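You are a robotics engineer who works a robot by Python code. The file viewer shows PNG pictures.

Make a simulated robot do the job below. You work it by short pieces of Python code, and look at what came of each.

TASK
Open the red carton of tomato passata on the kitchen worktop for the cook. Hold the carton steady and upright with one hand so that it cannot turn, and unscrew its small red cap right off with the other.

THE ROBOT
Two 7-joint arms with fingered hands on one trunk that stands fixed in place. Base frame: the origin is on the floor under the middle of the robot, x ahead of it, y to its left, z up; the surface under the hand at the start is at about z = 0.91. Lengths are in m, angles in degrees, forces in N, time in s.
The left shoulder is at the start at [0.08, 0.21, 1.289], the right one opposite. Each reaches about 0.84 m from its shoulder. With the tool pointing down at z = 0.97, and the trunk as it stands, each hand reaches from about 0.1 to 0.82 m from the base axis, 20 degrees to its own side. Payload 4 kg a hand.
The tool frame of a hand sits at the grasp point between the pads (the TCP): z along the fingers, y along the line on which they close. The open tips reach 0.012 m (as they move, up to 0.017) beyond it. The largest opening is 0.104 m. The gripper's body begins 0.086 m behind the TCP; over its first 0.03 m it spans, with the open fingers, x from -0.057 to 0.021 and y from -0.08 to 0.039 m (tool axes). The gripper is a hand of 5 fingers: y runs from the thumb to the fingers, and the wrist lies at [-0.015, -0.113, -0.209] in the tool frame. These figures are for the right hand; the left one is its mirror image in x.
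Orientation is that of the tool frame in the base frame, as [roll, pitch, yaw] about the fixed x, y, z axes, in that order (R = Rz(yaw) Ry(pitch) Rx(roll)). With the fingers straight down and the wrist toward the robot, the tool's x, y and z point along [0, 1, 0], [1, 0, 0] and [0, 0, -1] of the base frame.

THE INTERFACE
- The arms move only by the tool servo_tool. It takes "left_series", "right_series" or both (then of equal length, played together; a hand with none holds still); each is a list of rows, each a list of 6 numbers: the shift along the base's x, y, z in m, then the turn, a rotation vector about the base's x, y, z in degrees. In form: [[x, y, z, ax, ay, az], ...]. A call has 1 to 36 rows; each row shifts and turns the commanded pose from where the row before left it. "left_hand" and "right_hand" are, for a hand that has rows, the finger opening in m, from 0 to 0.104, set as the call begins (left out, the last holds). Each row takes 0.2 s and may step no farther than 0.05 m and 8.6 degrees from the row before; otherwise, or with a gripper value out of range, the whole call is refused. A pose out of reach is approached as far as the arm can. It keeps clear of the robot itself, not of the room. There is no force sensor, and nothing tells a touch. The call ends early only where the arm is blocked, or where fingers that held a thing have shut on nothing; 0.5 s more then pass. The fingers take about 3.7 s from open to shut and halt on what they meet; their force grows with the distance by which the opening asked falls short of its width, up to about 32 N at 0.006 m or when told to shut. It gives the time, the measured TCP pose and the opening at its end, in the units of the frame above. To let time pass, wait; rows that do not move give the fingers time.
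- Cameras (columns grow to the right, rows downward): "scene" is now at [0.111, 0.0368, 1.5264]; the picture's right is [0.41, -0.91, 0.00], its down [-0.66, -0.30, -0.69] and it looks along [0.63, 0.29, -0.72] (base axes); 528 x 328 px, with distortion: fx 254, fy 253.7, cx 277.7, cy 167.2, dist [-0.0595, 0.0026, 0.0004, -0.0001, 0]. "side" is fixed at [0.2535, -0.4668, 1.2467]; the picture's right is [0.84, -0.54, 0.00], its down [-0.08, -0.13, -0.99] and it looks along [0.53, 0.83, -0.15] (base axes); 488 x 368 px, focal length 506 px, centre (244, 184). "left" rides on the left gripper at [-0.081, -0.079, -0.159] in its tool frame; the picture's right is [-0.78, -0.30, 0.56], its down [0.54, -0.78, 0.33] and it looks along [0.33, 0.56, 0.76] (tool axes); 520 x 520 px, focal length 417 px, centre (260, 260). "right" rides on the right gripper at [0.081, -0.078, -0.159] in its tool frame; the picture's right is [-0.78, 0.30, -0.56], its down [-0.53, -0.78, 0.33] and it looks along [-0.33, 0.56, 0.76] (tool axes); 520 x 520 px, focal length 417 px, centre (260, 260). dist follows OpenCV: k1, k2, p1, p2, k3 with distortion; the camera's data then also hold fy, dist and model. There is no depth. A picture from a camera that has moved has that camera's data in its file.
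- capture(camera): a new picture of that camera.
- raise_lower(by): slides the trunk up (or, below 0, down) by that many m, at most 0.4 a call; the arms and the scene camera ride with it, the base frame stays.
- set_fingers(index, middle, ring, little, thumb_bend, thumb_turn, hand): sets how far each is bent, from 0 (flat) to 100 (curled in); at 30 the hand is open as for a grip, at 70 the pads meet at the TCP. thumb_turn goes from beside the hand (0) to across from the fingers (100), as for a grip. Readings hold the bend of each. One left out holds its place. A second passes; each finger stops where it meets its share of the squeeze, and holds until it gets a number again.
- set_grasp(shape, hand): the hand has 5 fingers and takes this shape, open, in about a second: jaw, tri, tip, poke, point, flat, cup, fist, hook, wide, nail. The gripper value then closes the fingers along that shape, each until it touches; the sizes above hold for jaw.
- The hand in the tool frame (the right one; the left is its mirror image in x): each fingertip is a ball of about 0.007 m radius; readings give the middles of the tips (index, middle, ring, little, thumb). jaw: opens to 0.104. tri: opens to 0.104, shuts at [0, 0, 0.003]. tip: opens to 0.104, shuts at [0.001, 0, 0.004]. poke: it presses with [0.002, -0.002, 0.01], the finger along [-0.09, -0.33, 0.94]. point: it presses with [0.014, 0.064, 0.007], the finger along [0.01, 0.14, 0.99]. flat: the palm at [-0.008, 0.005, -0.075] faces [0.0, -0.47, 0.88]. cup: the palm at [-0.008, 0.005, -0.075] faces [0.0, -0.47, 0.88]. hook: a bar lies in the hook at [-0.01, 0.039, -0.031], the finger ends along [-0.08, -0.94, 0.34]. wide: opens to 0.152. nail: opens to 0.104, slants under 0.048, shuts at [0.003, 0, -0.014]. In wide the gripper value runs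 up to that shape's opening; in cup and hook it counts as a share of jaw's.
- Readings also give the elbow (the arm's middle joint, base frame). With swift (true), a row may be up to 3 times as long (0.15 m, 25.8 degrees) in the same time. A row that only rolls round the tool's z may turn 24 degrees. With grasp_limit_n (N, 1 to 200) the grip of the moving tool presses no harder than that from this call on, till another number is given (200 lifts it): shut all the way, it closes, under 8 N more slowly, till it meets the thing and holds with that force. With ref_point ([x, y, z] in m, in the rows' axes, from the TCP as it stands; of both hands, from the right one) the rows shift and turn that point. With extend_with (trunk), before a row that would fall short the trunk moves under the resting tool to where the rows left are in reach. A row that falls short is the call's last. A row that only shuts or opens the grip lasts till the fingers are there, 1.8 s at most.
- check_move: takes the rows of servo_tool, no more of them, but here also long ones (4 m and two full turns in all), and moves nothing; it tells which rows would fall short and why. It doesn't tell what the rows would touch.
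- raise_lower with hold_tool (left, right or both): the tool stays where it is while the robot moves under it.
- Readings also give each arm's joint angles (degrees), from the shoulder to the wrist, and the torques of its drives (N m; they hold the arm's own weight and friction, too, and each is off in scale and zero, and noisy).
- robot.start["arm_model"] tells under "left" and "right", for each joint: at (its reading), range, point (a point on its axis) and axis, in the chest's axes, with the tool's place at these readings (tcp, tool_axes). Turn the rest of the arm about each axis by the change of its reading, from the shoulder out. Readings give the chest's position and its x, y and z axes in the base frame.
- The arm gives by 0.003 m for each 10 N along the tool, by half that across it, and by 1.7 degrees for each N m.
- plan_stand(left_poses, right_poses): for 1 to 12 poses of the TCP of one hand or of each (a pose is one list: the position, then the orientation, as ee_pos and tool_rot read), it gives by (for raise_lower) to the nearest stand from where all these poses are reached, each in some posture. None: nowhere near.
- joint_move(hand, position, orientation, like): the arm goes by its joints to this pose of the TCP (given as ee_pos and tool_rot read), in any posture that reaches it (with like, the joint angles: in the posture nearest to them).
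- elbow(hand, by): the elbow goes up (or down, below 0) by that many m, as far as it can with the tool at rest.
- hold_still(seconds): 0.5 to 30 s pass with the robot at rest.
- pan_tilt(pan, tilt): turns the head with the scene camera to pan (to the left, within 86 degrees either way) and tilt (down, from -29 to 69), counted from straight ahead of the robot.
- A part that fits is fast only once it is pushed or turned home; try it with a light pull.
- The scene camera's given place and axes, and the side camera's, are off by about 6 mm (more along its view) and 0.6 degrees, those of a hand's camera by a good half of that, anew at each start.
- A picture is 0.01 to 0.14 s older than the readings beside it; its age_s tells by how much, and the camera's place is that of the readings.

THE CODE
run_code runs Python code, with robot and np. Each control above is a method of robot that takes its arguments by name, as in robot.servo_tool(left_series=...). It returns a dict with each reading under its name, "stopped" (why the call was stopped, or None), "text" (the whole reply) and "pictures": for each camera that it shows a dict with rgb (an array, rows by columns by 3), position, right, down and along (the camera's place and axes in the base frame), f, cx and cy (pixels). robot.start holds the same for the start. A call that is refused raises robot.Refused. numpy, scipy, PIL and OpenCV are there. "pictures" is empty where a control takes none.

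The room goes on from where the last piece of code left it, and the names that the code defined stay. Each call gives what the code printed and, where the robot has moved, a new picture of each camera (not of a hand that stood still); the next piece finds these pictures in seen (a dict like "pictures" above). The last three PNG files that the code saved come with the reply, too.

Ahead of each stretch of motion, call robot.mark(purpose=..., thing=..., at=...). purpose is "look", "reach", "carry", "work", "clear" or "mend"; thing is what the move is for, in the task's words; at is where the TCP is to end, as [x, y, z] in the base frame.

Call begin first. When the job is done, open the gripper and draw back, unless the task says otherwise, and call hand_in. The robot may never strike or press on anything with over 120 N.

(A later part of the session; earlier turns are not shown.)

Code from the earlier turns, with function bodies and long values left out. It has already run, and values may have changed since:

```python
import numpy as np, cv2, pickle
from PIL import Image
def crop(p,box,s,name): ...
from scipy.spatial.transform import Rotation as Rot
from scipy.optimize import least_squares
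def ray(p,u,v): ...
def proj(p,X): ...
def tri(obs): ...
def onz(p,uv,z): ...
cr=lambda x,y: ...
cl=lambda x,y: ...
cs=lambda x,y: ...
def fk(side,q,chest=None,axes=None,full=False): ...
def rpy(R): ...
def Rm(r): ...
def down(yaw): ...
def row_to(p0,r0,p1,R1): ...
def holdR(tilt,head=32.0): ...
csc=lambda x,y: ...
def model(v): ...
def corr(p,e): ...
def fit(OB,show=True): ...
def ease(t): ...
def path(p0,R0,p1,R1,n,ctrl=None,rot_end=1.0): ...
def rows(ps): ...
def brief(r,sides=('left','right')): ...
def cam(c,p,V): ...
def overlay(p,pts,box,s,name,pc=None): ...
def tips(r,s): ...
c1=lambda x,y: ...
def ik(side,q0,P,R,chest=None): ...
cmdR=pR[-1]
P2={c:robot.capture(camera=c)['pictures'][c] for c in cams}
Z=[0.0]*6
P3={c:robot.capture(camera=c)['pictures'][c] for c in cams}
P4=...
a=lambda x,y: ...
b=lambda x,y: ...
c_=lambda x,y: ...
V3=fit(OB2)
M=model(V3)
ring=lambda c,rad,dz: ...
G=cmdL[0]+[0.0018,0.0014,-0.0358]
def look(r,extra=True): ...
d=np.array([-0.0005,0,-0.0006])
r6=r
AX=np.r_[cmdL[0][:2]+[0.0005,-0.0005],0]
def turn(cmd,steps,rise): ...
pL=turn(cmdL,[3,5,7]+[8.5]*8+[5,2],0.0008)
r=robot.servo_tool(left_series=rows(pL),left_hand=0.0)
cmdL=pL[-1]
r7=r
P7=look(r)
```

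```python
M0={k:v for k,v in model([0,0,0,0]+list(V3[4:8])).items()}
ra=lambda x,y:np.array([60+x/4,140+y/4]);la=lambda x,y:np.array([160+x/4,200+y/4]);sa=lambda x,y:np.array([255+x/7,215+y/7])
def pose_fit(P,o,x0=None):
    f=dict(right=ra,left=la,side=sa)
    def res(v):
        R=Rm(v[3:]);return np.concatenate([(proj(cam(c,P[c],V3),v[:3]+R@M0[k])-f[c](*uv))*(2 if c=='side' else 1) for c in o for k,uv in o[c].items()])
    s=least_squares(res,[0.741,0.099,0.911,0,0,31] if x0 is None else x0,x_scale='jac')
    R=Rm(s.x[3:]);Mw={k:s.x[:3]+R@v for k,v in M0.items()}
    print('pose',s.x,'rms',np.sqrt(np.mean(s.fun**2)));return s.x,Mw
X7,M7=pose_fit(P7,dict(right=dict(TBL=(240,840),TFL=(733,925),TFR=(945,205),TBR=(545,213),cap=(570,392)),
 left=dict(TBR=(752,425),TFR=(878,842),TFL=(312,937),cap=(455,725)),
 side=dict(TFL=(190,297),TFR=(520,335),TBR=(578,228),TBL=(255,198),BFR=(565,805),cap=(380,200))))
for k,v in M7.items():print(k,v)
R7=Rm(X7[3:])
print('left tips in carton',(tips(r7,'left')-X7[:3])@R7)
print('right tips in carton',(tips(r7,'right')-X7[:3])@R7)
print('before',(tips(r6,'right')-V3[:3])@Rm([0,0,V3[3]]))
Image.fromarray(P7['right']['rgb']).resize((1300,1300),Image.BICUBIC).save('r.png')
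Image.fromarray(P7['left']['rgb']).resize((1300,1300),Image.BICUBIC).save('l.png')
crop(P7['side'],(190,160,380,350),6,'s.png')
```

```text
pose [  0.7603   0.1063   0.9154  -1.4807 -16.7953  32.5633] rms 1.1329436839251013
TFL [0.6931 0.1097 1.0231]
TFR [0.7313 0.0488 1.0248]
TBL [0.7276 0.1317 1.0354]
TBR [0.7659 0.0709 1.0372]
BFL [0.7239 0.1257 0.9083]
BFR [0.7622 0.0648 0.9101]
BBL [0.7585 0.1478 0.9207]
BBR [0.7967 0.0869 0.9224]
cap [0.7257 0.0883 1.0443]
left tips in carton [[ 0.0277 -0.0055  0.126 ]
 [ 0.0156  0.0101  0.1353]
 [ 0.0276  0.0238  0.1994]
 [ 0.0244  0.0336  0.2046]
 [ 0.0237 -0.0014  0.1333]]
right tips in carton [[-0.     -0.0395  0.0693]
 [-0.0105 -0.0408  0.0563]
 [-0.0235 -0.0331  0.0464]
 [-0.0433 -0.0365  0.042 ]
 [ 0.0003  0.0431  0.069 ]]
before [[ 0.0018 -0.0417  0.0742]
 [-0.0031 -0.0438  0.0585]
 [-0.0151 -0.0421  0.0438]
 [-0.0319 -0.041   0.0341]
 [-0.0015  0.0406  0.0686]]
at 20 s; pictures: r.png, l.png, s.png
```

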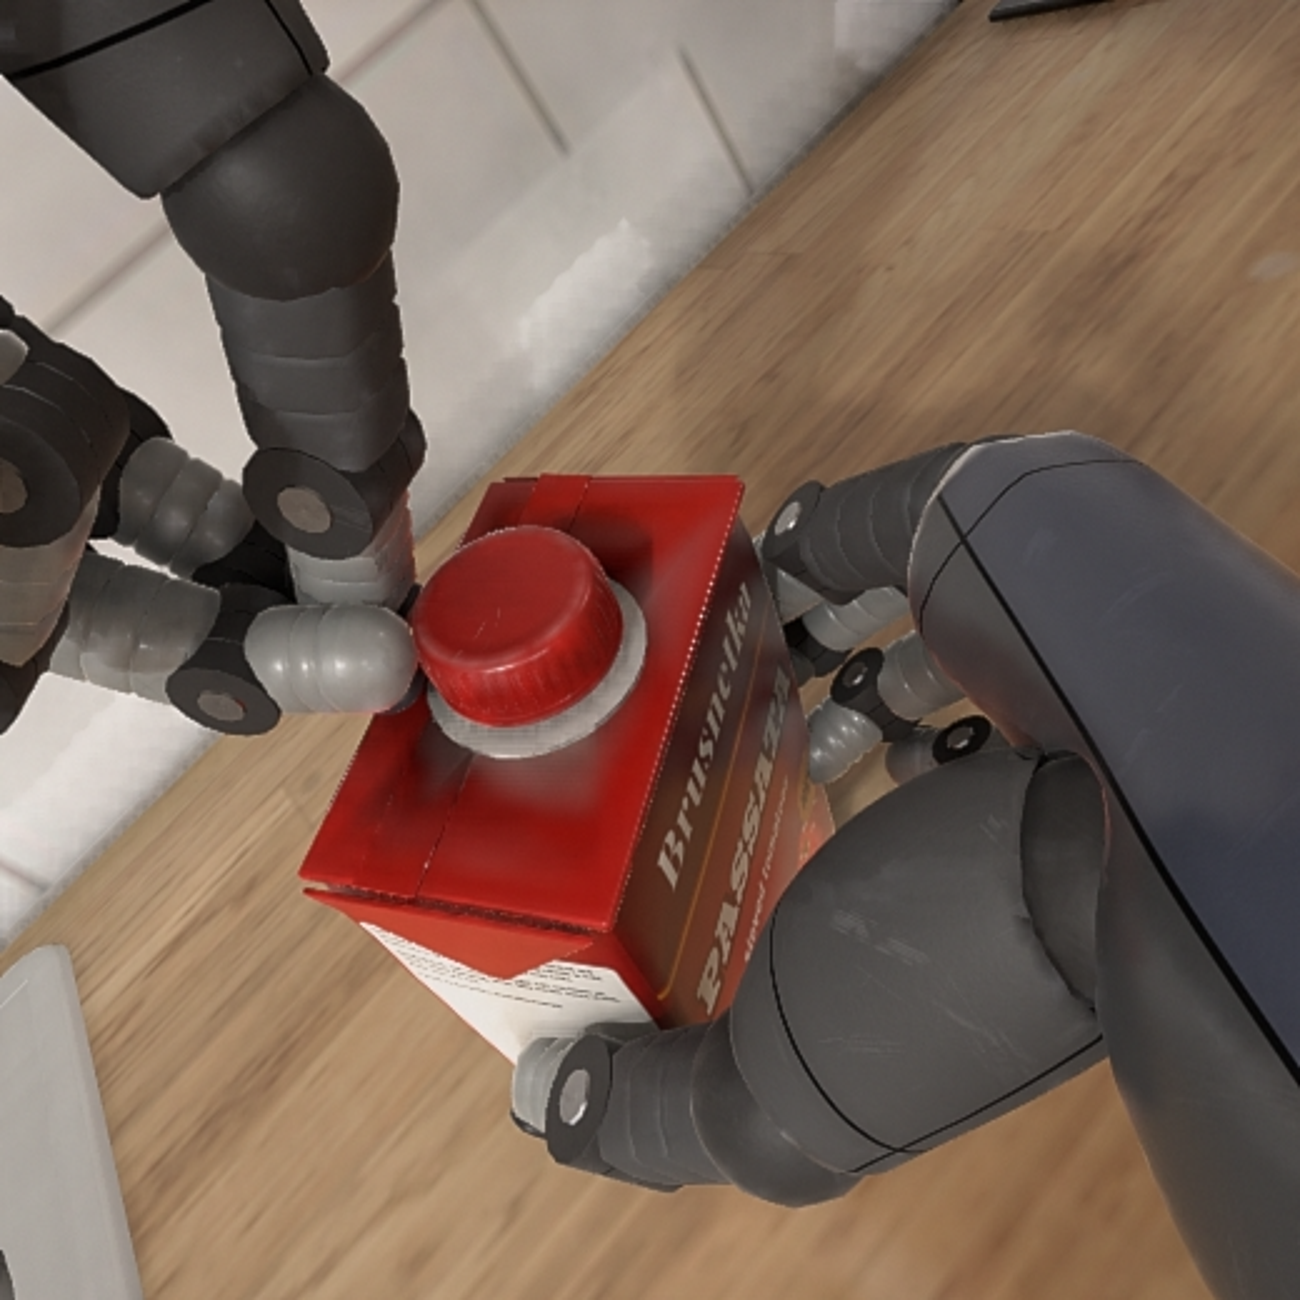

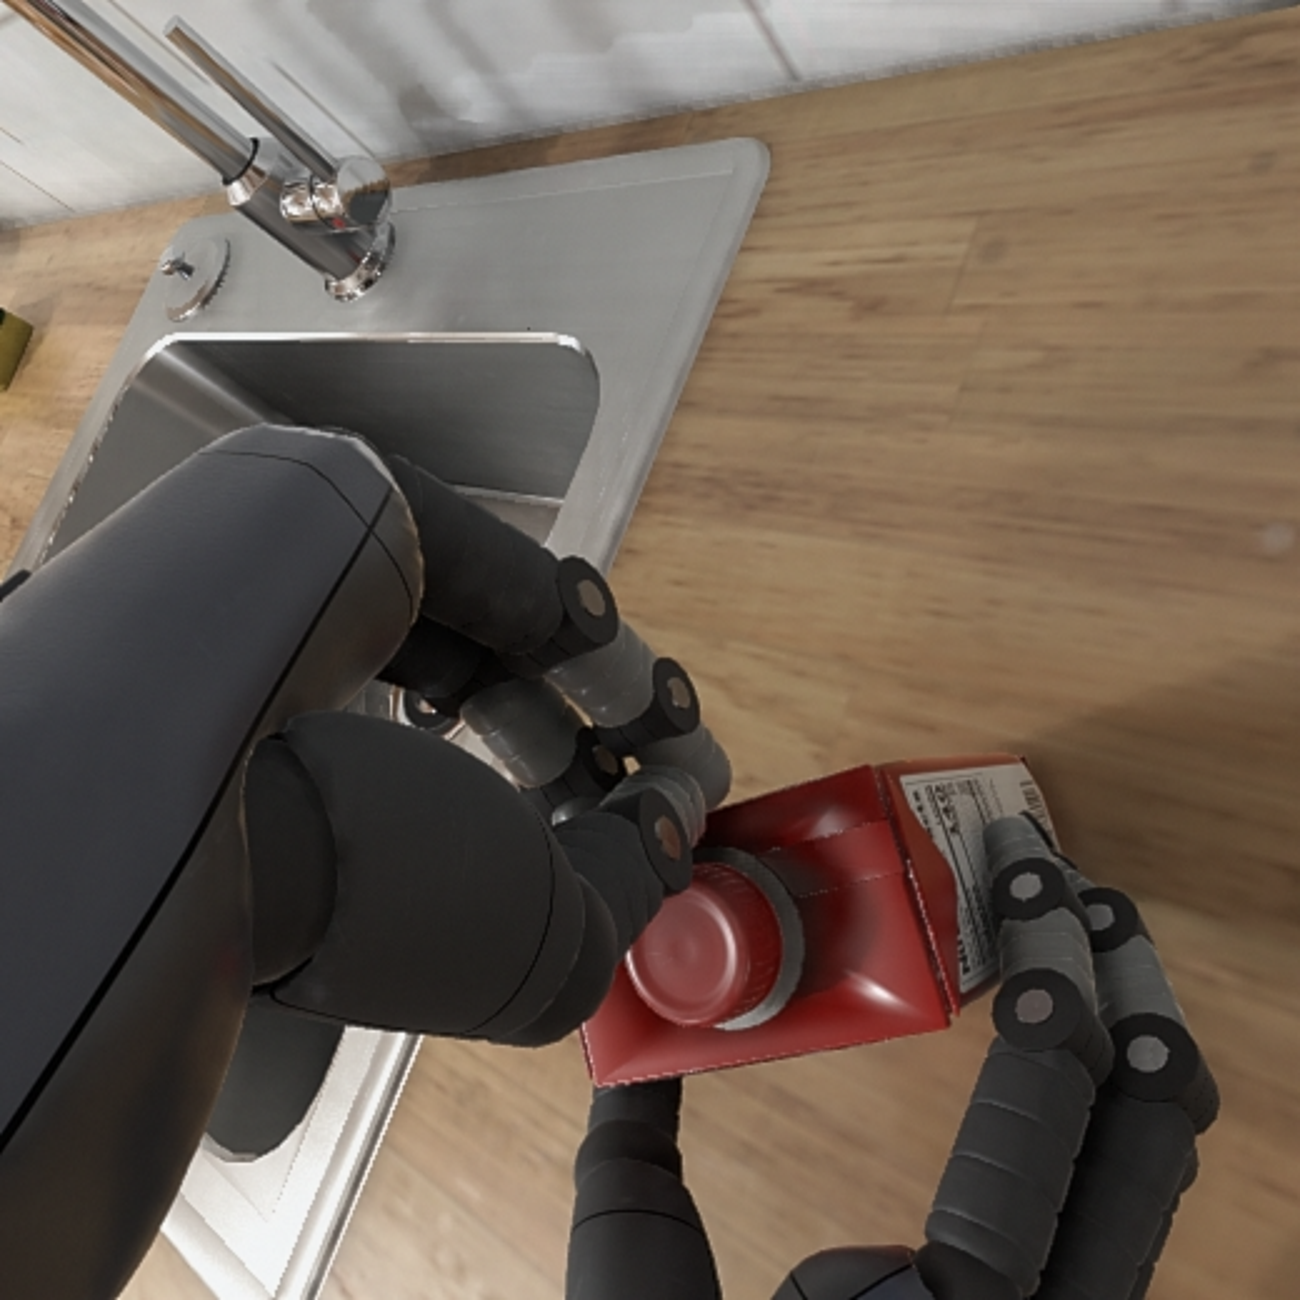

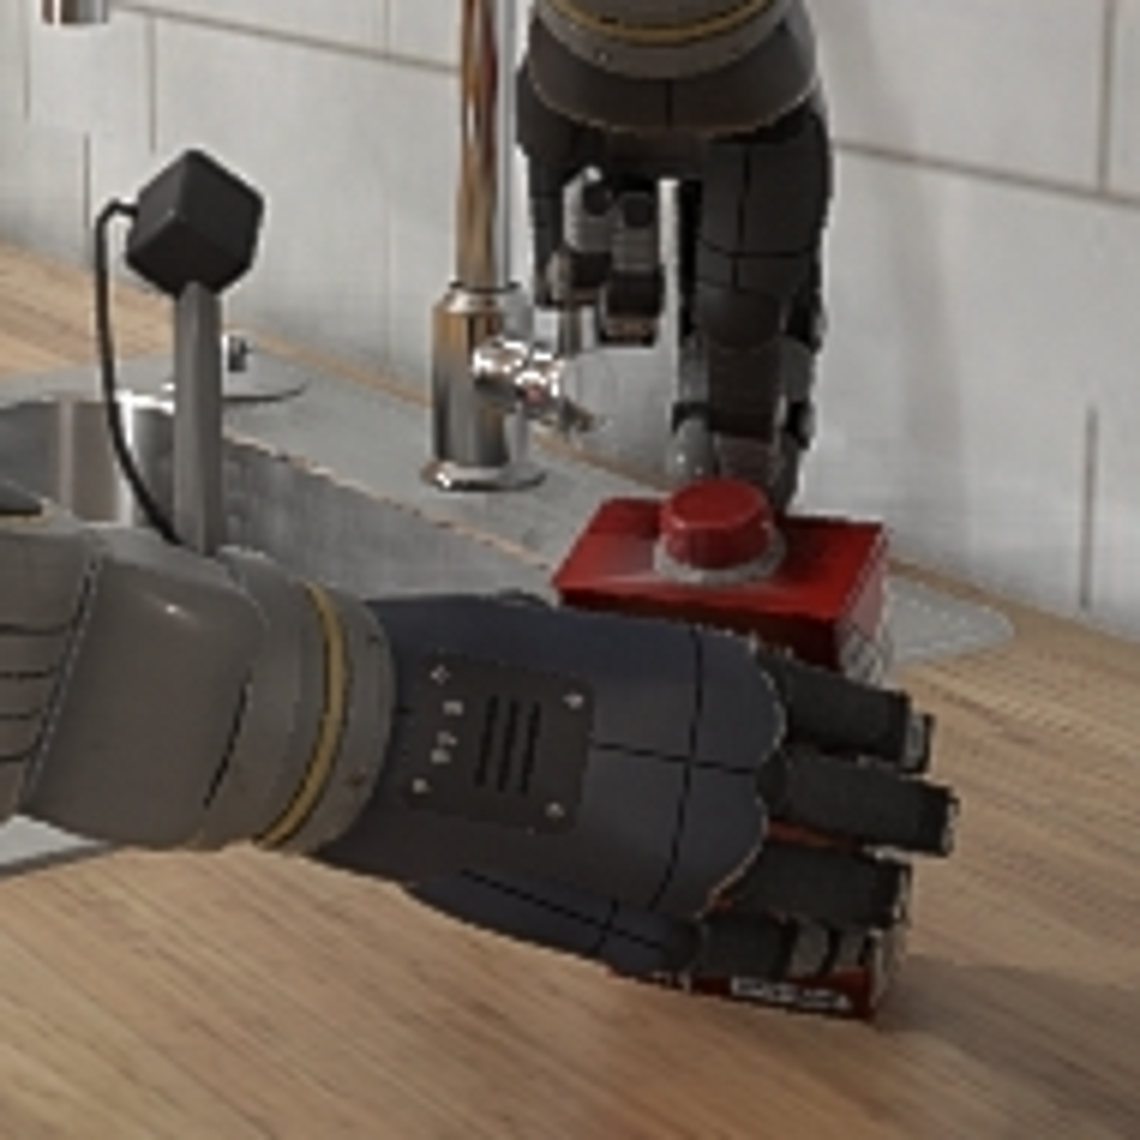

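```python
def avg(c,n=6):
    ps=[robot.capture(camera=c)['pictures'][c] for _ in range(n)];p=dict(ps[0]);p['rgb']=np.mean([q['rgb'] for q in ps],0).round().astype(np.uint8);return p
def rect(p,c,X,h,half=0.02,N=480):
    R=Rm(X[3:]);pc=cam(c,p,V3)
    src=np.float32([proj(pc,X[:3]+R@[a*half,b*half,h]) for a,b in((1,1),(1,-1),(-1,-1),(-1,1))])-0.5
    H=cv2.getPerspectiveTransform(src,np.float32([[0,0],[N,0],[N,N],[0,N]]))
    return cv2.warpPerspective(p['rgb'],H,(N,N),flags=cv2.INTER_CUBIC)
def enh(im):
    g=im[...,1].astype(np.float32);d=g-cv2.GaussianBlur(g,(0,0),12);return np.repeat(np.clip(128+d*12,0,255).astype(np.uint8)[...,None],3,2)
X0=np.r_[V3[:3],0,0,V3[3]];hc=V3[6]+V3[7]
pb=dict(P3['right']);pb['rgb']=np.mean([P2['right']['rgb'],P3['right']['rgb'],P4['right']['rgb']],0).astype(np.uint8)
ims=[rect(P2['right'],'right',X0,hc),rect(P4['left'],'left',X0,hc),rect(P7['right'],'right',X7,hc),rect(P7['left'],'left',X7,hc)]
Image.fromarray(np.vstack([np.hstack(ims),np.hstack([enh(i) for i in ims])])).save('cmp.png')
```

```text
at 20 s; pictures: cmp.png
```

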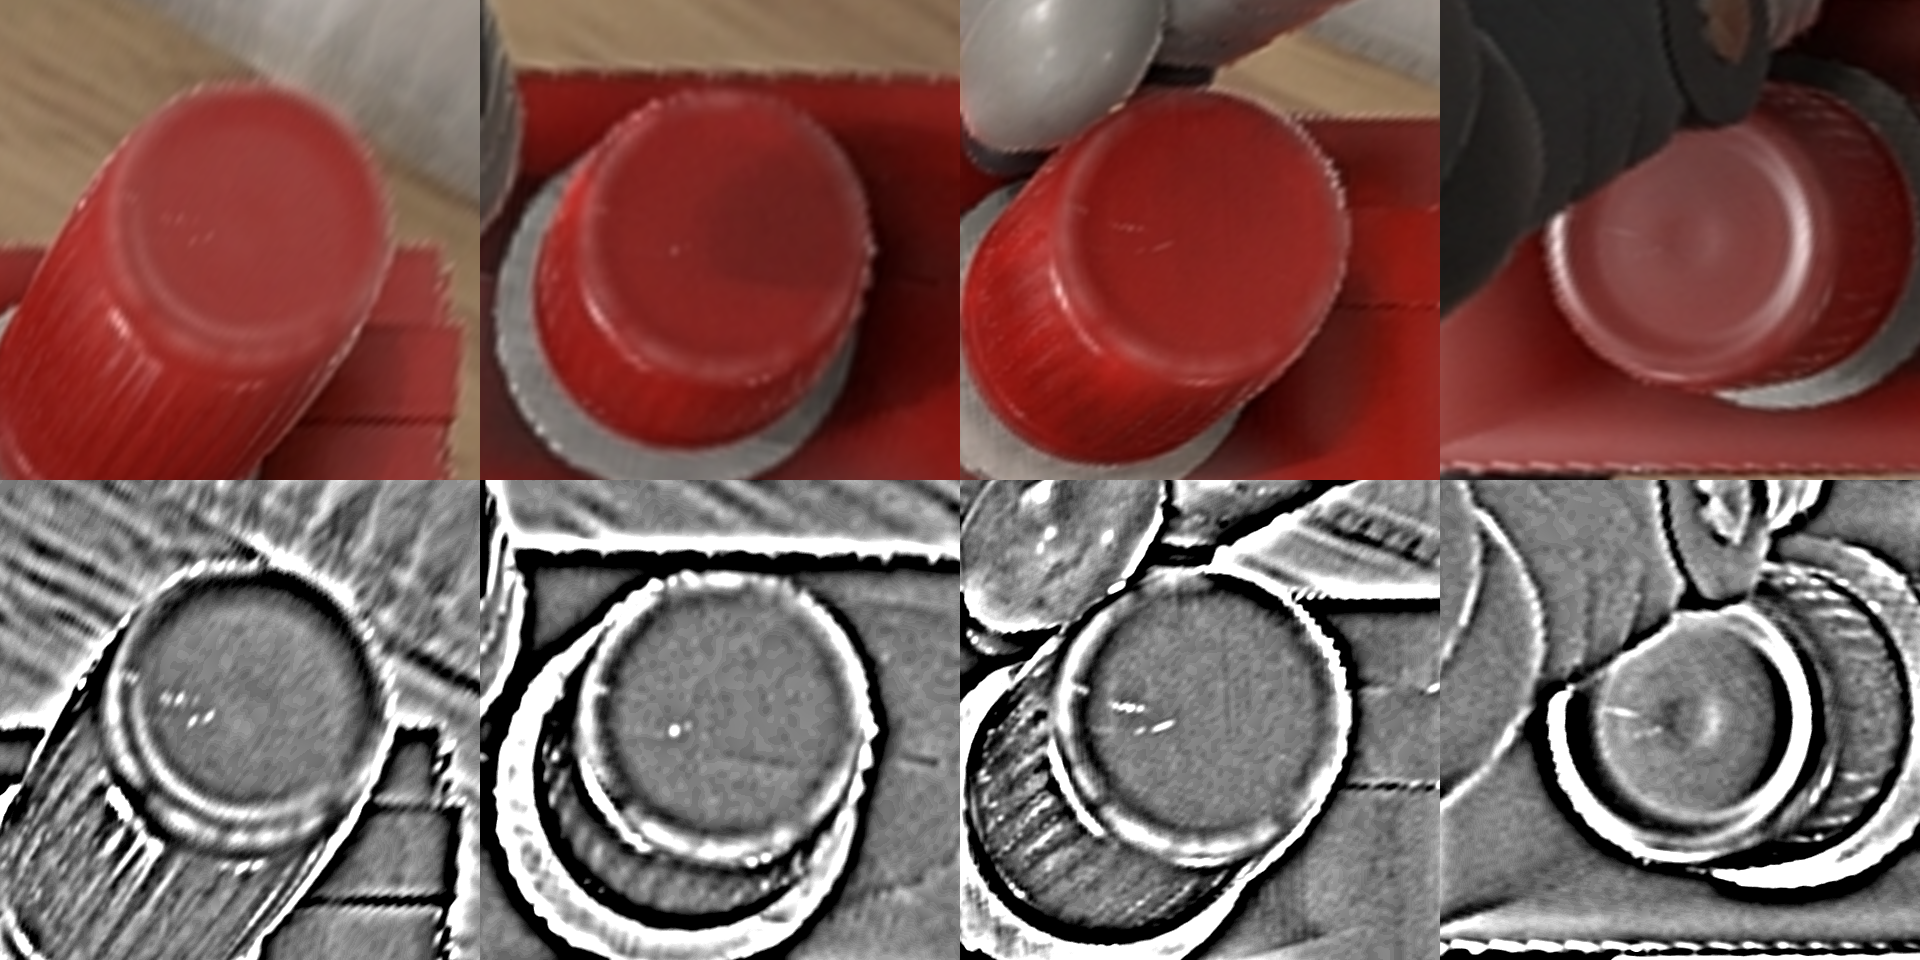

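```python
pL=path(cmdL[0],cmdL[1],cmdL[0]+[0,0,0.03],Rm(down(34)),5)
robot.mark(purpose='mend',thing='red carton of tomato passata',at=[float(x) for x in pL[-1][0]])
r=robot.servo_tool(left_series=rows(pL));cmdL=pL[-1];print(cmdL[0],rpy(cmdL[1]));brief(r);r8=r
P8=look(r)
```

```text
[0.7411 0.0989 1.0744] [180.   0. 124.]
stopped: stopped in row 5 (left hand): the held thing left the tool; the commanded pose is now the measured one t 21.6 chest [0.0047, 0.0015, 1.2893]
  left ee_pos [0.7395, 0.0979, 1.0747]
  left tool_rot [-179.9, -0.1, 124.1]
  left gripper_width 0.0001
  left bend [68.0, 72.0, 95.0, 96.0, 73.0, 100.0]
  left fingertips [[-0.0104, 0.0062, 0.0054], [0.0083, 0.0001, 0.0021], [0.025, -0.0077, -0.0559], [0.0369, -0.0078, -0.0612], [-0.0012, 0.0015, -0.0003]]
  left joint angles [-7.1, 81.5, -48.5, 25.1, 16.5, -79.5, 60.6]
  left joint torques [0.46, 23.88, 1.61, 5.25, -0.93, 0.36, -0.03]
  left elbow [0.3753, 0.1877, 1.2313]
  right ee_pos [0.7383, 0.0958, 0.9816]
  right tool_rot [-179.7, -67.1, 30.8]
  right gripper_width 0.0685
  right bend [43.0, 41.0, 47.0, 46.0, 45.0, 99.0]
  right fingertips [[0.0059, 0.0423, 0.004], [-0.0113, 0.0442, 0.0047], [-0.0277, 0.0367, 0.0005], [-0.0436, 0.0409, -0.0119], [-0.0003, -0.0413, 0.0029]]
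  right joint angles [-46.3, 55.9, 47.8, 27.1, -118.1, -33.1, 164.4]
  right joint torques [-0.58, 14.83, -1.75, 5.36, -0.63, 0.2, -0.03]
  right elbow [0.236, -0.0242, 1.1109]
at 22 s; pictures: scene, left, side, r.png, l.png, s.png
```

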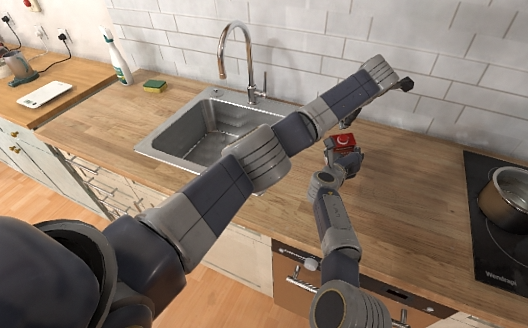

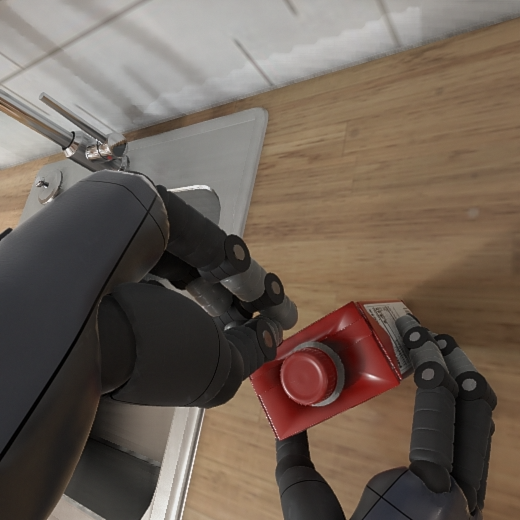

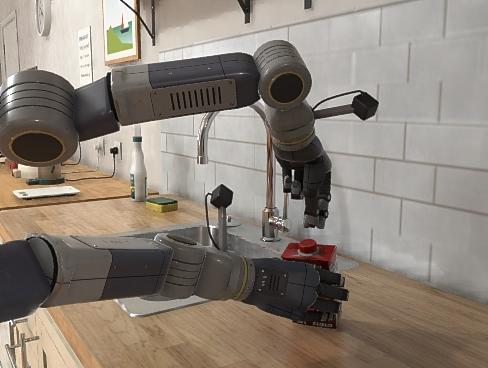

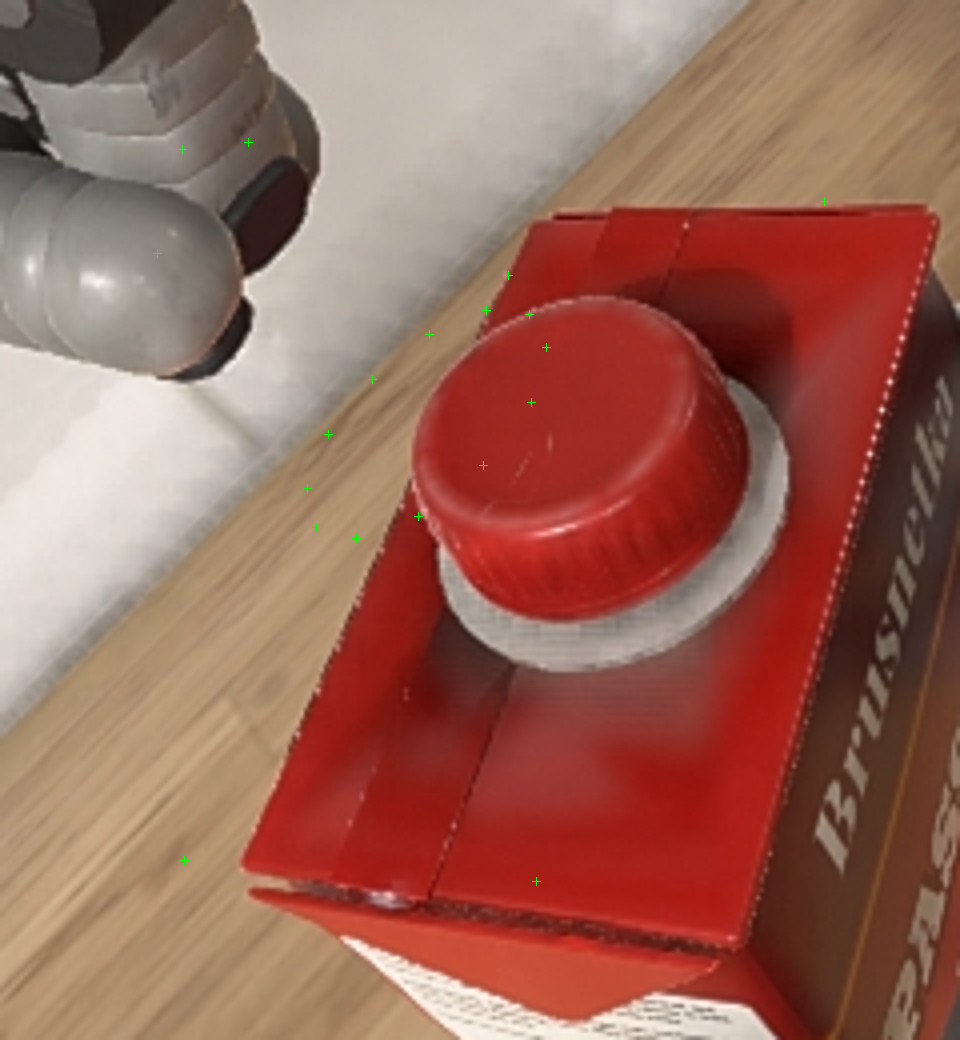

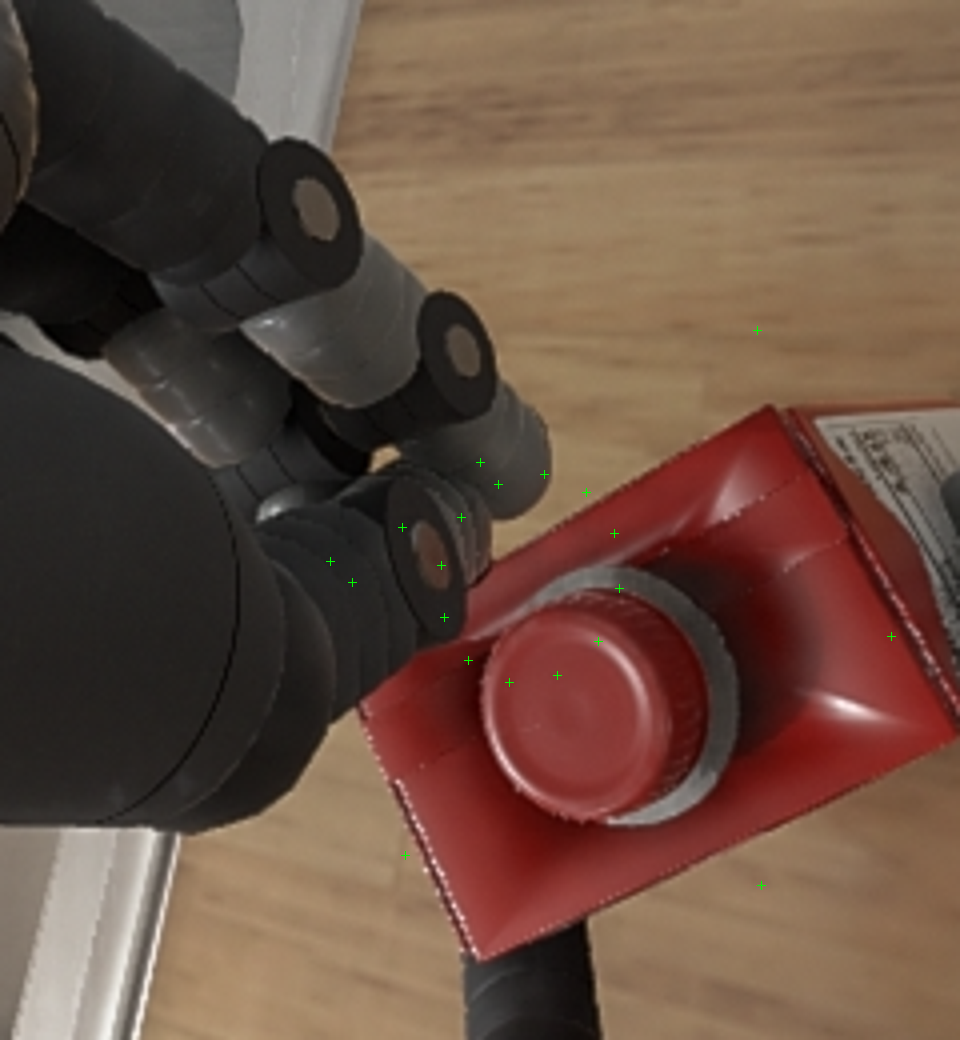

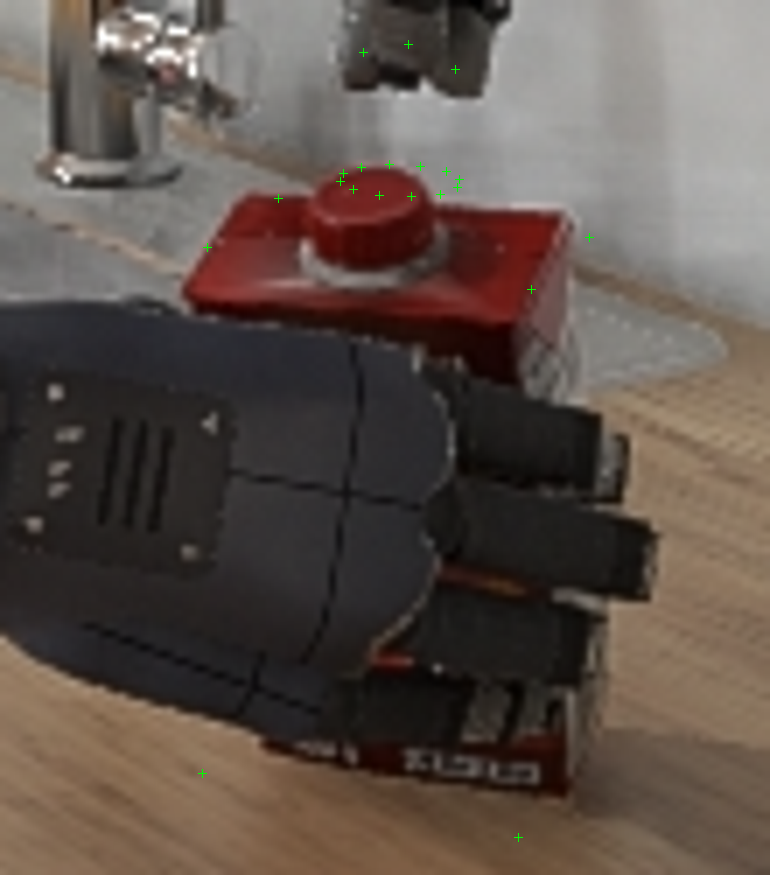

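```python
X8,M8=pose_fit(P8,dict(right=dict(TBL=(243,866),TFL=(738,943),TFR=(936,216),TBR=(533,223),cap=(560,407)),
 left=dict(TBR=(772,406),TFR=(957,738),TFL=(480,960),cap=(574,713)),
 side=dict(TFL=(184,294),TFR=(513,324),TBR=(568,213),TBL=(247,196),BFR=(570,797),BFL=(262,752),cap=(370,194))),X7)
for k,v in M8.items():print(k,v)
R8=Rm(X8[3:]);print('right tips in carton',(tips(r8,'right')-X8[:3])@R8)
cmdL=(np.array(r8['left_ee_pos']),Rm(r8['left_tool_rot']))
# goal: upright, 3 cm nearer than at the start
Cg=np.array([0.7411,0.0992])+0.03*np.array([-0.96,-0.28]);Rg=Rm([0,0,31]);Q=Rg@R8.T
pm=np.array(r8['right_ee_pos']);pg=np.r_[Cg,0.9105]+Q@(pm-X8[:3]);print(pg,rpy(Q@cmdR[1]),Rot.from_matrix(Q).as_rotvec(degrees=True))
goal=cmdR[0]+pg-pm
pR=path(cmdR[0],cmdR[1],goal,Q@cmdR[1],9,ctrl=goal+[0,0,0.018],rot_end=0.8)
for p,R in pR:
    Qk=R@cmdR[1].T;print(p,'low %.4f'%min((p-cmdR[0]+pm+Qk@(M8[k]-pm))[2] for k in M8),'cap',p-cmdR[0]+pm+Qk@(M8['cap']-pm),'cam',p+R@[.081,-.078,-.159])
print('left wrist',cmdL[0]+cmdL[1]@[.015,-.113,-.209])
print(robot.check_move(right_series=rows(pR))['text'])
q=r8['right_joint angles']
for p,R in pR: q=ik('right',q,p,R)
print(q.round(0))
fw=Rg[:,0]
for tilt in(8,10,12,15):
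  for z in(0.99,1.0):
    p2=path(pR[-1][0],pR[-1][1],np.r_[Cg,z]+0.004*fw,holdR(tilt,31),8)
    q2=q
    for p,R in p2: q2=ik('right',q2,p,R)
    print(tilt,z,q2.round(0),robot.check_move(right_series=rows(pR)+rows(p2))['text'].split('\n')[0])
```

```text
pose [  0.762    0.1073   0.9159  -2.8872 -16.8404  33.5298] rms 1.5616183635240115
TFL [0.6932 0.1121 1.0226]
TFR [0.732  0.0517 1.0261]
TBL [0.7274 0.1347 1.035 ]
TBR [0.7662 0.0743 1.0385]
BFL [0.7255 0.1262 0.908 ]
BFR [0.7643 0.0658 0.9114]
BBL [0.7597 0.1489 0.9204]
BBR [0.7984 0.0884 0.9238]
cap [0.7257 0.0915 1.0446]
right tips in carton [[-0.0009 -0.0427  0.0708]
 [-0.0114 -0.0436  0.0571]
 [-0.0248 -0.0351  0.0475]
 [-0.0446 -0.0384  0.0431]
 [-0.0022  0.0411  0.0701]]
[0.7072 0.0877 0.981 ] [-176.5968  -50.0076   26.0816] [-6.5646 15.7681 -2.0867]
[0.7385 0.0986 0.981 ] low 0.9080 cap [0.7257 0.0915 1.0446] cam [0.6    0.1061 1.1177]
[0.7364 0.0981 0.9822] low 0.9091 cap [0.7246 0.0913 1.046 ] cam [0.5999 0.1066 1.1208]
[0.7312 0.0967 0.9848] low 0.9119 cap [0.7217 0.091  1.0491] cam [0.6    0.1081 1.1283]
[0.7245 0.0949 0.9877] low 0.9151 cap [0.7183 0.0907 1.0524] cam [0.601  0.1104 1.1374]
[0.718  0.0932 0.9894] low 0.9174 cap [0.7154 0.0905 1.0543] cam [0.6033 0.1132 1.1455]
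[0.7129 0.0919 0.9893] low 0.9181 cap [0.7137 0.0906 1.0543] cam [0.6068 0.1162 1.1508]
[0.7095 0.091  0.9874] low 0.9170 cap [0.7131 0.0908 1.0522] cam [0.6104 0.1187 1.1527]
[0.708  0.0906 0.9844] low 0.9145 cap [0.7128 0.0909 1.0491] cam [0.6121 0.1199 1.1514]
[0.7075 0.0905 0.9816] low 0.9117 cap [0.7123 0.0908 1.0464] cam [0.6118 0.1198 1.1487]
[0.7075 0.0905 0.9804] low 0.9105 cap [0.7123 0.0908 1.0452] cam [0.6117 0.1198 1.1475]
left wrist [0.638  0.0469 1.2839]
every row is in reach
right fingertips at the last pose, as now bent (base frame): [[0.733, 0.055, 0.981], [0.725, 0.049, 0.967], [0.708, 0.048, 0.958], [0.694, 0.036, 0.954], [0.689, 0.126, 0.98]]
[ -54.   63.   66.   36. -106.  -40.  128.]
8 0.99 [ -46.   47.   34.   30. -127.  -36.  195.] right hand would fall short: row 16 (row 16: joint 7 at its end (1 is at the shoulder); short by 0.001 m and 3.0 degrees; another posture of the arm reaches the last pose; with extend_with the robot looks for a place from which the rows are in reach)
8 1.0 [ -47.   47.   35.   33. -126.  -35.  191.] right hand would fall short: row 16 (row 16: joint 7 at its end (1 is at the shoulder); short by 0.002 m and 3.0 degrees; another posture of the arm reaches the last pose; with extend_with the robot looks for a place from which the rows are in reach)
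10 0.99 [ -47.   47.   37.   32. -125.  -34.  189.] right hand would fall short: row 16 (row 16: joint 7 at its end (1 is at the shoulder); short by 0.002 m and 3.0 degrees; another posture of the arm reaches the last pose; with extend_with the robot looks for a place from which the rows are in reach)
10 1.0 [ -48.   47.   38.   34. -124.  -33.  186.] every row is in reach
12 0.99 [ -48.   48.   39.   33. -123.  -33.  184.] every row is in reach
12 1.0 [ -49.   48.   41.   36. -122.  -32.  181.] every row is in reach
15 0.99 [ -50.   49.   44.   35. -120.  -32.  176.] every row is in reach
15 1.0 [ -51.   49.   45.   38. -119.  -31.  173.] every row is in reach
at 22 s; pictures: scene, side
```

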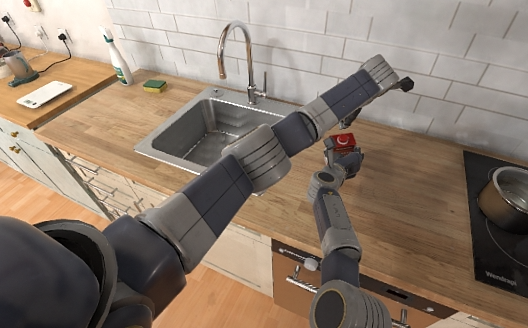

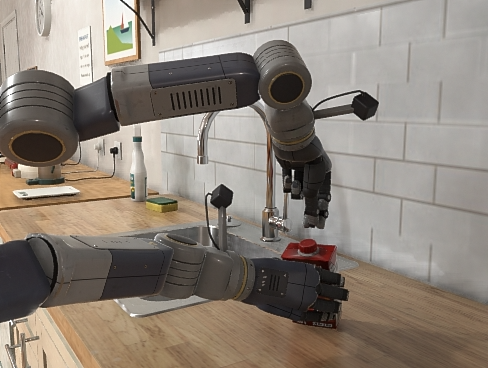

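```python
pL=path(cmdL[0],cmdL[1],np.r_[Cg,1.095],Rm(down(20)),9,ctrl=cmdL[0]+[-0.005,0,0.02])
t=robot.check_move(right_series=rows(pR),left_series=rows(pL))['text'];print(t.split('\n')[0])
robot.mark(purpose='mend',thing='red carton of tomato passata',at=[float(x) for x in pR[-1][0]])
r=robot.servo_tool(right_series=rows(pR),left_series=rows(pL),left_hand=0.042);cmdR=pR[-1];cmdL=pL[-1];brief(r);r9=r
print(cmdL[0],rpy(cmdL[1]),cmdR[0],rpy(cmdR[1]))
def setM(X):
    global M
    M={k:X[:3]+Rm(X[3:])@v for k,v in M0.items()}
Xg=np.r_[Cg,0.911,0,0,31];setM(Xg)
P9=look(r)
```

```text
every row is in reach
stopped: None t 24.6 chest [0.005, 0.002, 1.2893]
  left ee_pos [0.7124, 0.0913, 1.0953]
  left tool_rot [-179.9, 0.0, 110.0]
  left gripper_width 0.0417
  left bend [54.0, 55.0, 95.0, 96.0, 55.0, 100.0]
  left fingertips [[-0.0082, 0.0283, 0.0039], [0.0087, 0.0273, 0.0036], [0.0255, -0.0069, -0.0555], [0.0355, -0.0089, -0.0625], [-0.0001, -0.0299, 0.0031]]
  left joint angles [1.1, 76.1, -47.4, 45.9, 19.8, -83.9, 49.6]
  left joint torques [-0.01, 23.95, 3.03, 4.58, -0.82, 0.66, -0.01]
  left elbow [0.3672, 0.2292, 1.2029]
  right ee_pos [0.7078, 0.089, 0.9793]
  right tool_rot [-176.4, -50.1, 25.9]
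  right gripper_width 0.0691
  right bend [43.0, 42.0, 47.0, 46.0, 45.0, 99.0]
  right fingertips [[0.0059, 0.0423, 0.004], [-0.0107, 0.0434, 0.0041], [-0.0277, 0.0367, 0.0005], [-0.0436, 0.0409, -0.0119], [0.0015, -0.0411, 0.0026]]
  right joint angles [-54.9, 62.1, 65.9, 38.2, -103.2, -40.2, 126.6]
  right joint torques [0.09, 17.32, -4.32, 5.77, -0.94, 1.15, 0.21]
  right elbow [0.2157, 0.0125, 1.144]
[0.7123 0.0908 1.095 ] [-180.    0.  110.] [0.7075 0.0905 0.9804] [-176.5968  -50.0076   26.0816]
at 25 s; pictures: scene, right, left, side, r.png, l.png, s.png
```

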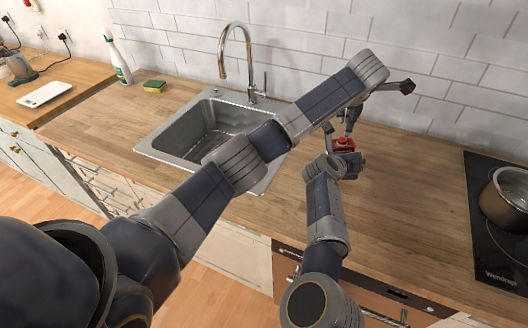

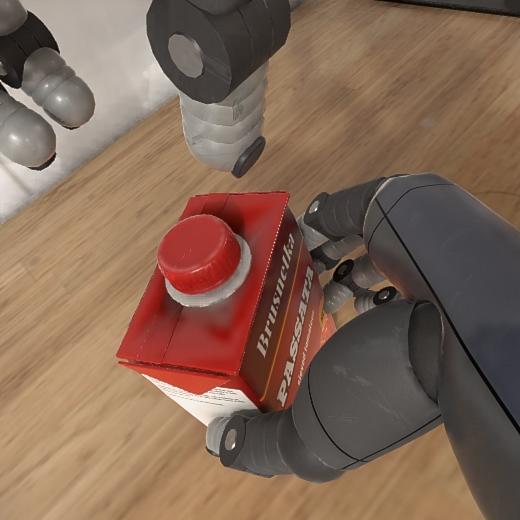

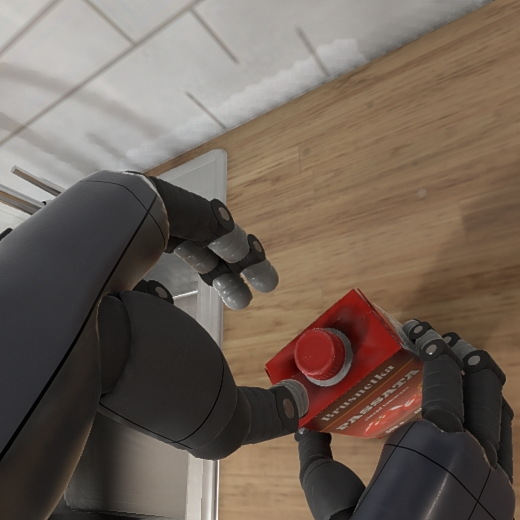

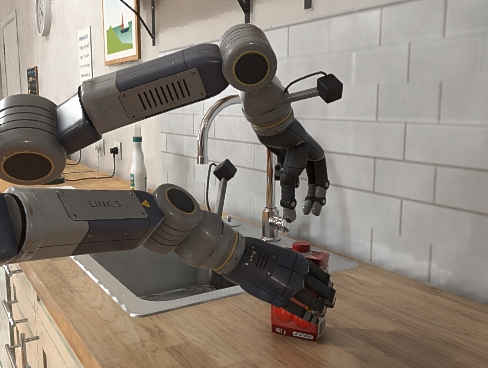

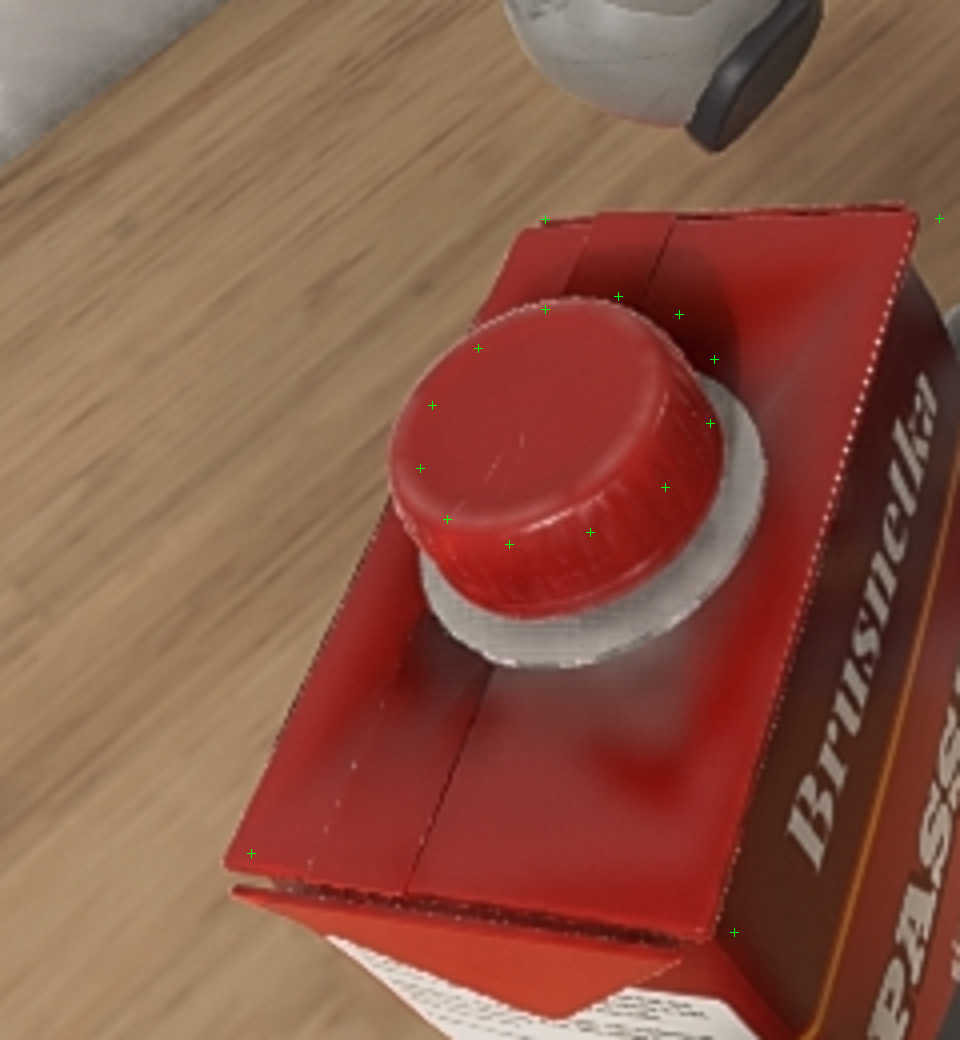

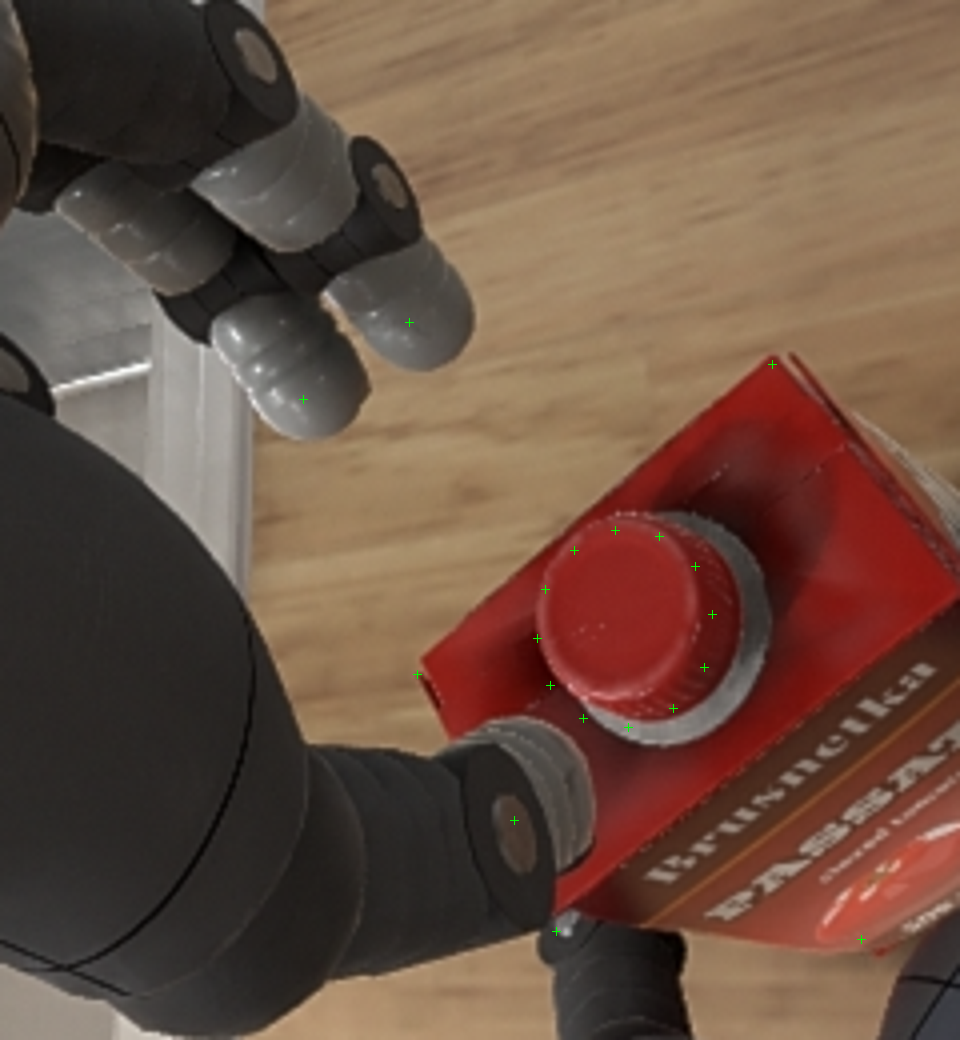

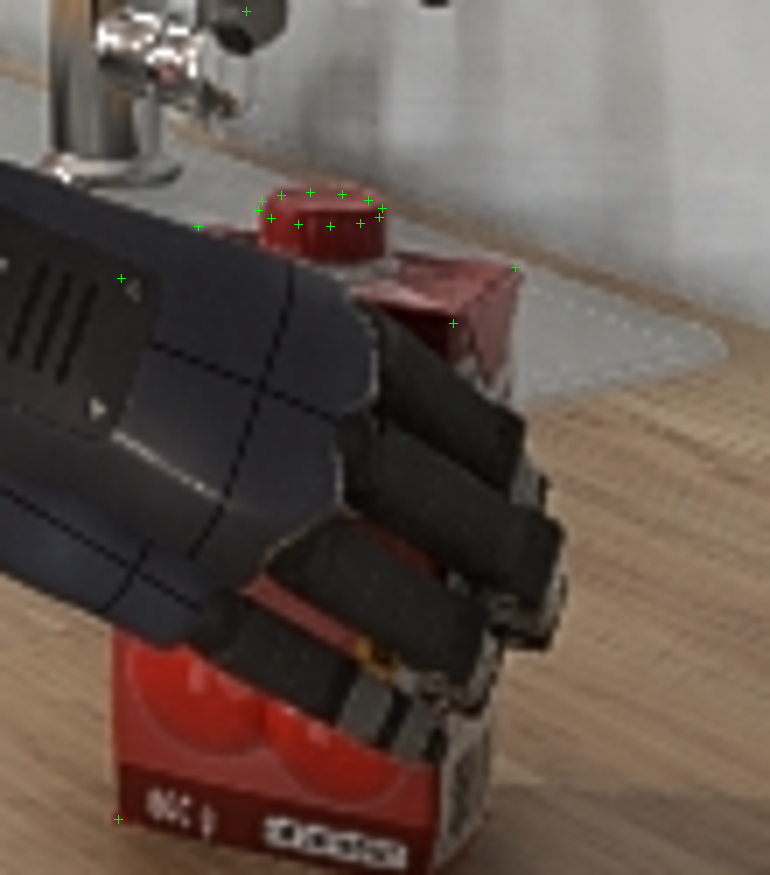

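```python
X9,M9=pose_fit(P9,dict(right=dict(TBL=(226,864),TFL=(712,938),TFR=(917,213),TBR=(522,230),cap=(535,407)),
 left=dict(TBR=(776,355),TBL=(421,662),BFL=(879,955),cap=(619,605)),
 side=dict(TBR=(520,264),BFL=(117,823),cap=(323,203))),Xg)
Cg=X9[:2];hd=X9[5];fw=Rm([0,0,hd])[:,0]
pR=path(cmdR[0],cmdR[1],np.r_[Cg,0.998]+0.005*fw+[0.0005,0.001,0],holdR(15,hd),8)
t=robot.check_move(right_series=rows(pR)+[[0,0,-0.005,0,0,0]])['text'];print(t)
if 'every row' in t and abs(X9[3])<3 and abs(X9[4])<3:
    robot.mark(purpose='mend',thing='red carton of tomato passata',at=[float(x) for x in pR[-1][0]])
    r=robot.servo_tool(right_series=[Z]+rows(pR),right_hand=0.090);cmdR=pR[-1];print(cmdR[0]);brief(r,['right']);r10=r
    setM(np.r_[Cg,0.911,0,0,hd]);P10=look(r)
```

```text
pose [ 0.7103  0.0885  0.9107 -0.5106  2.4303 31.0516] rms 1.46581351319167
every row is in reach
right fingertips at the last pose, as now bent (base frame): [[0.741, 0.057, 0.998], [0.738, 0.053, 0.981], [0.727, 0.055, 0.966], [0.716, 0.044, 0.955], [0.696, 0.127, 0.993]]
[0.7151 0.0921 0.998 ]
stopped: None t 27.7 chest [0.0042, 0.0018, 1.2891]
  right ee_pos [0.7136, 0.0898, 0.9981]
  right tool_rot [-179.5, -75.1, 30.2]
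  right gripper_width 0.0906
  right bend [35.0, 35.0, 35.0, 36.0, 35.0, 98.0]
  right fingertips [[0.0056, 0.0522, 0.0049], [-0.0108, 0.0514, 0.0052], [-0.0276, 0.0515, 0.0006], [-0.043, 0.0521, -0.0157], [-0.0002, -0.0526, 0.0031]]
  right joint angles [-51.9, 48.2, 45.3, 39.2, -117.5, -31.3, 172.3]
  right joint torques [0.01, 13.13, -2.01, 6.4, -0.64, 0.19, 0.04]
  right elbow [0.2004, -0.0316, 1.0773]
at 28 s; pictures: scene, right, side, r.png, l.png, s.png
```

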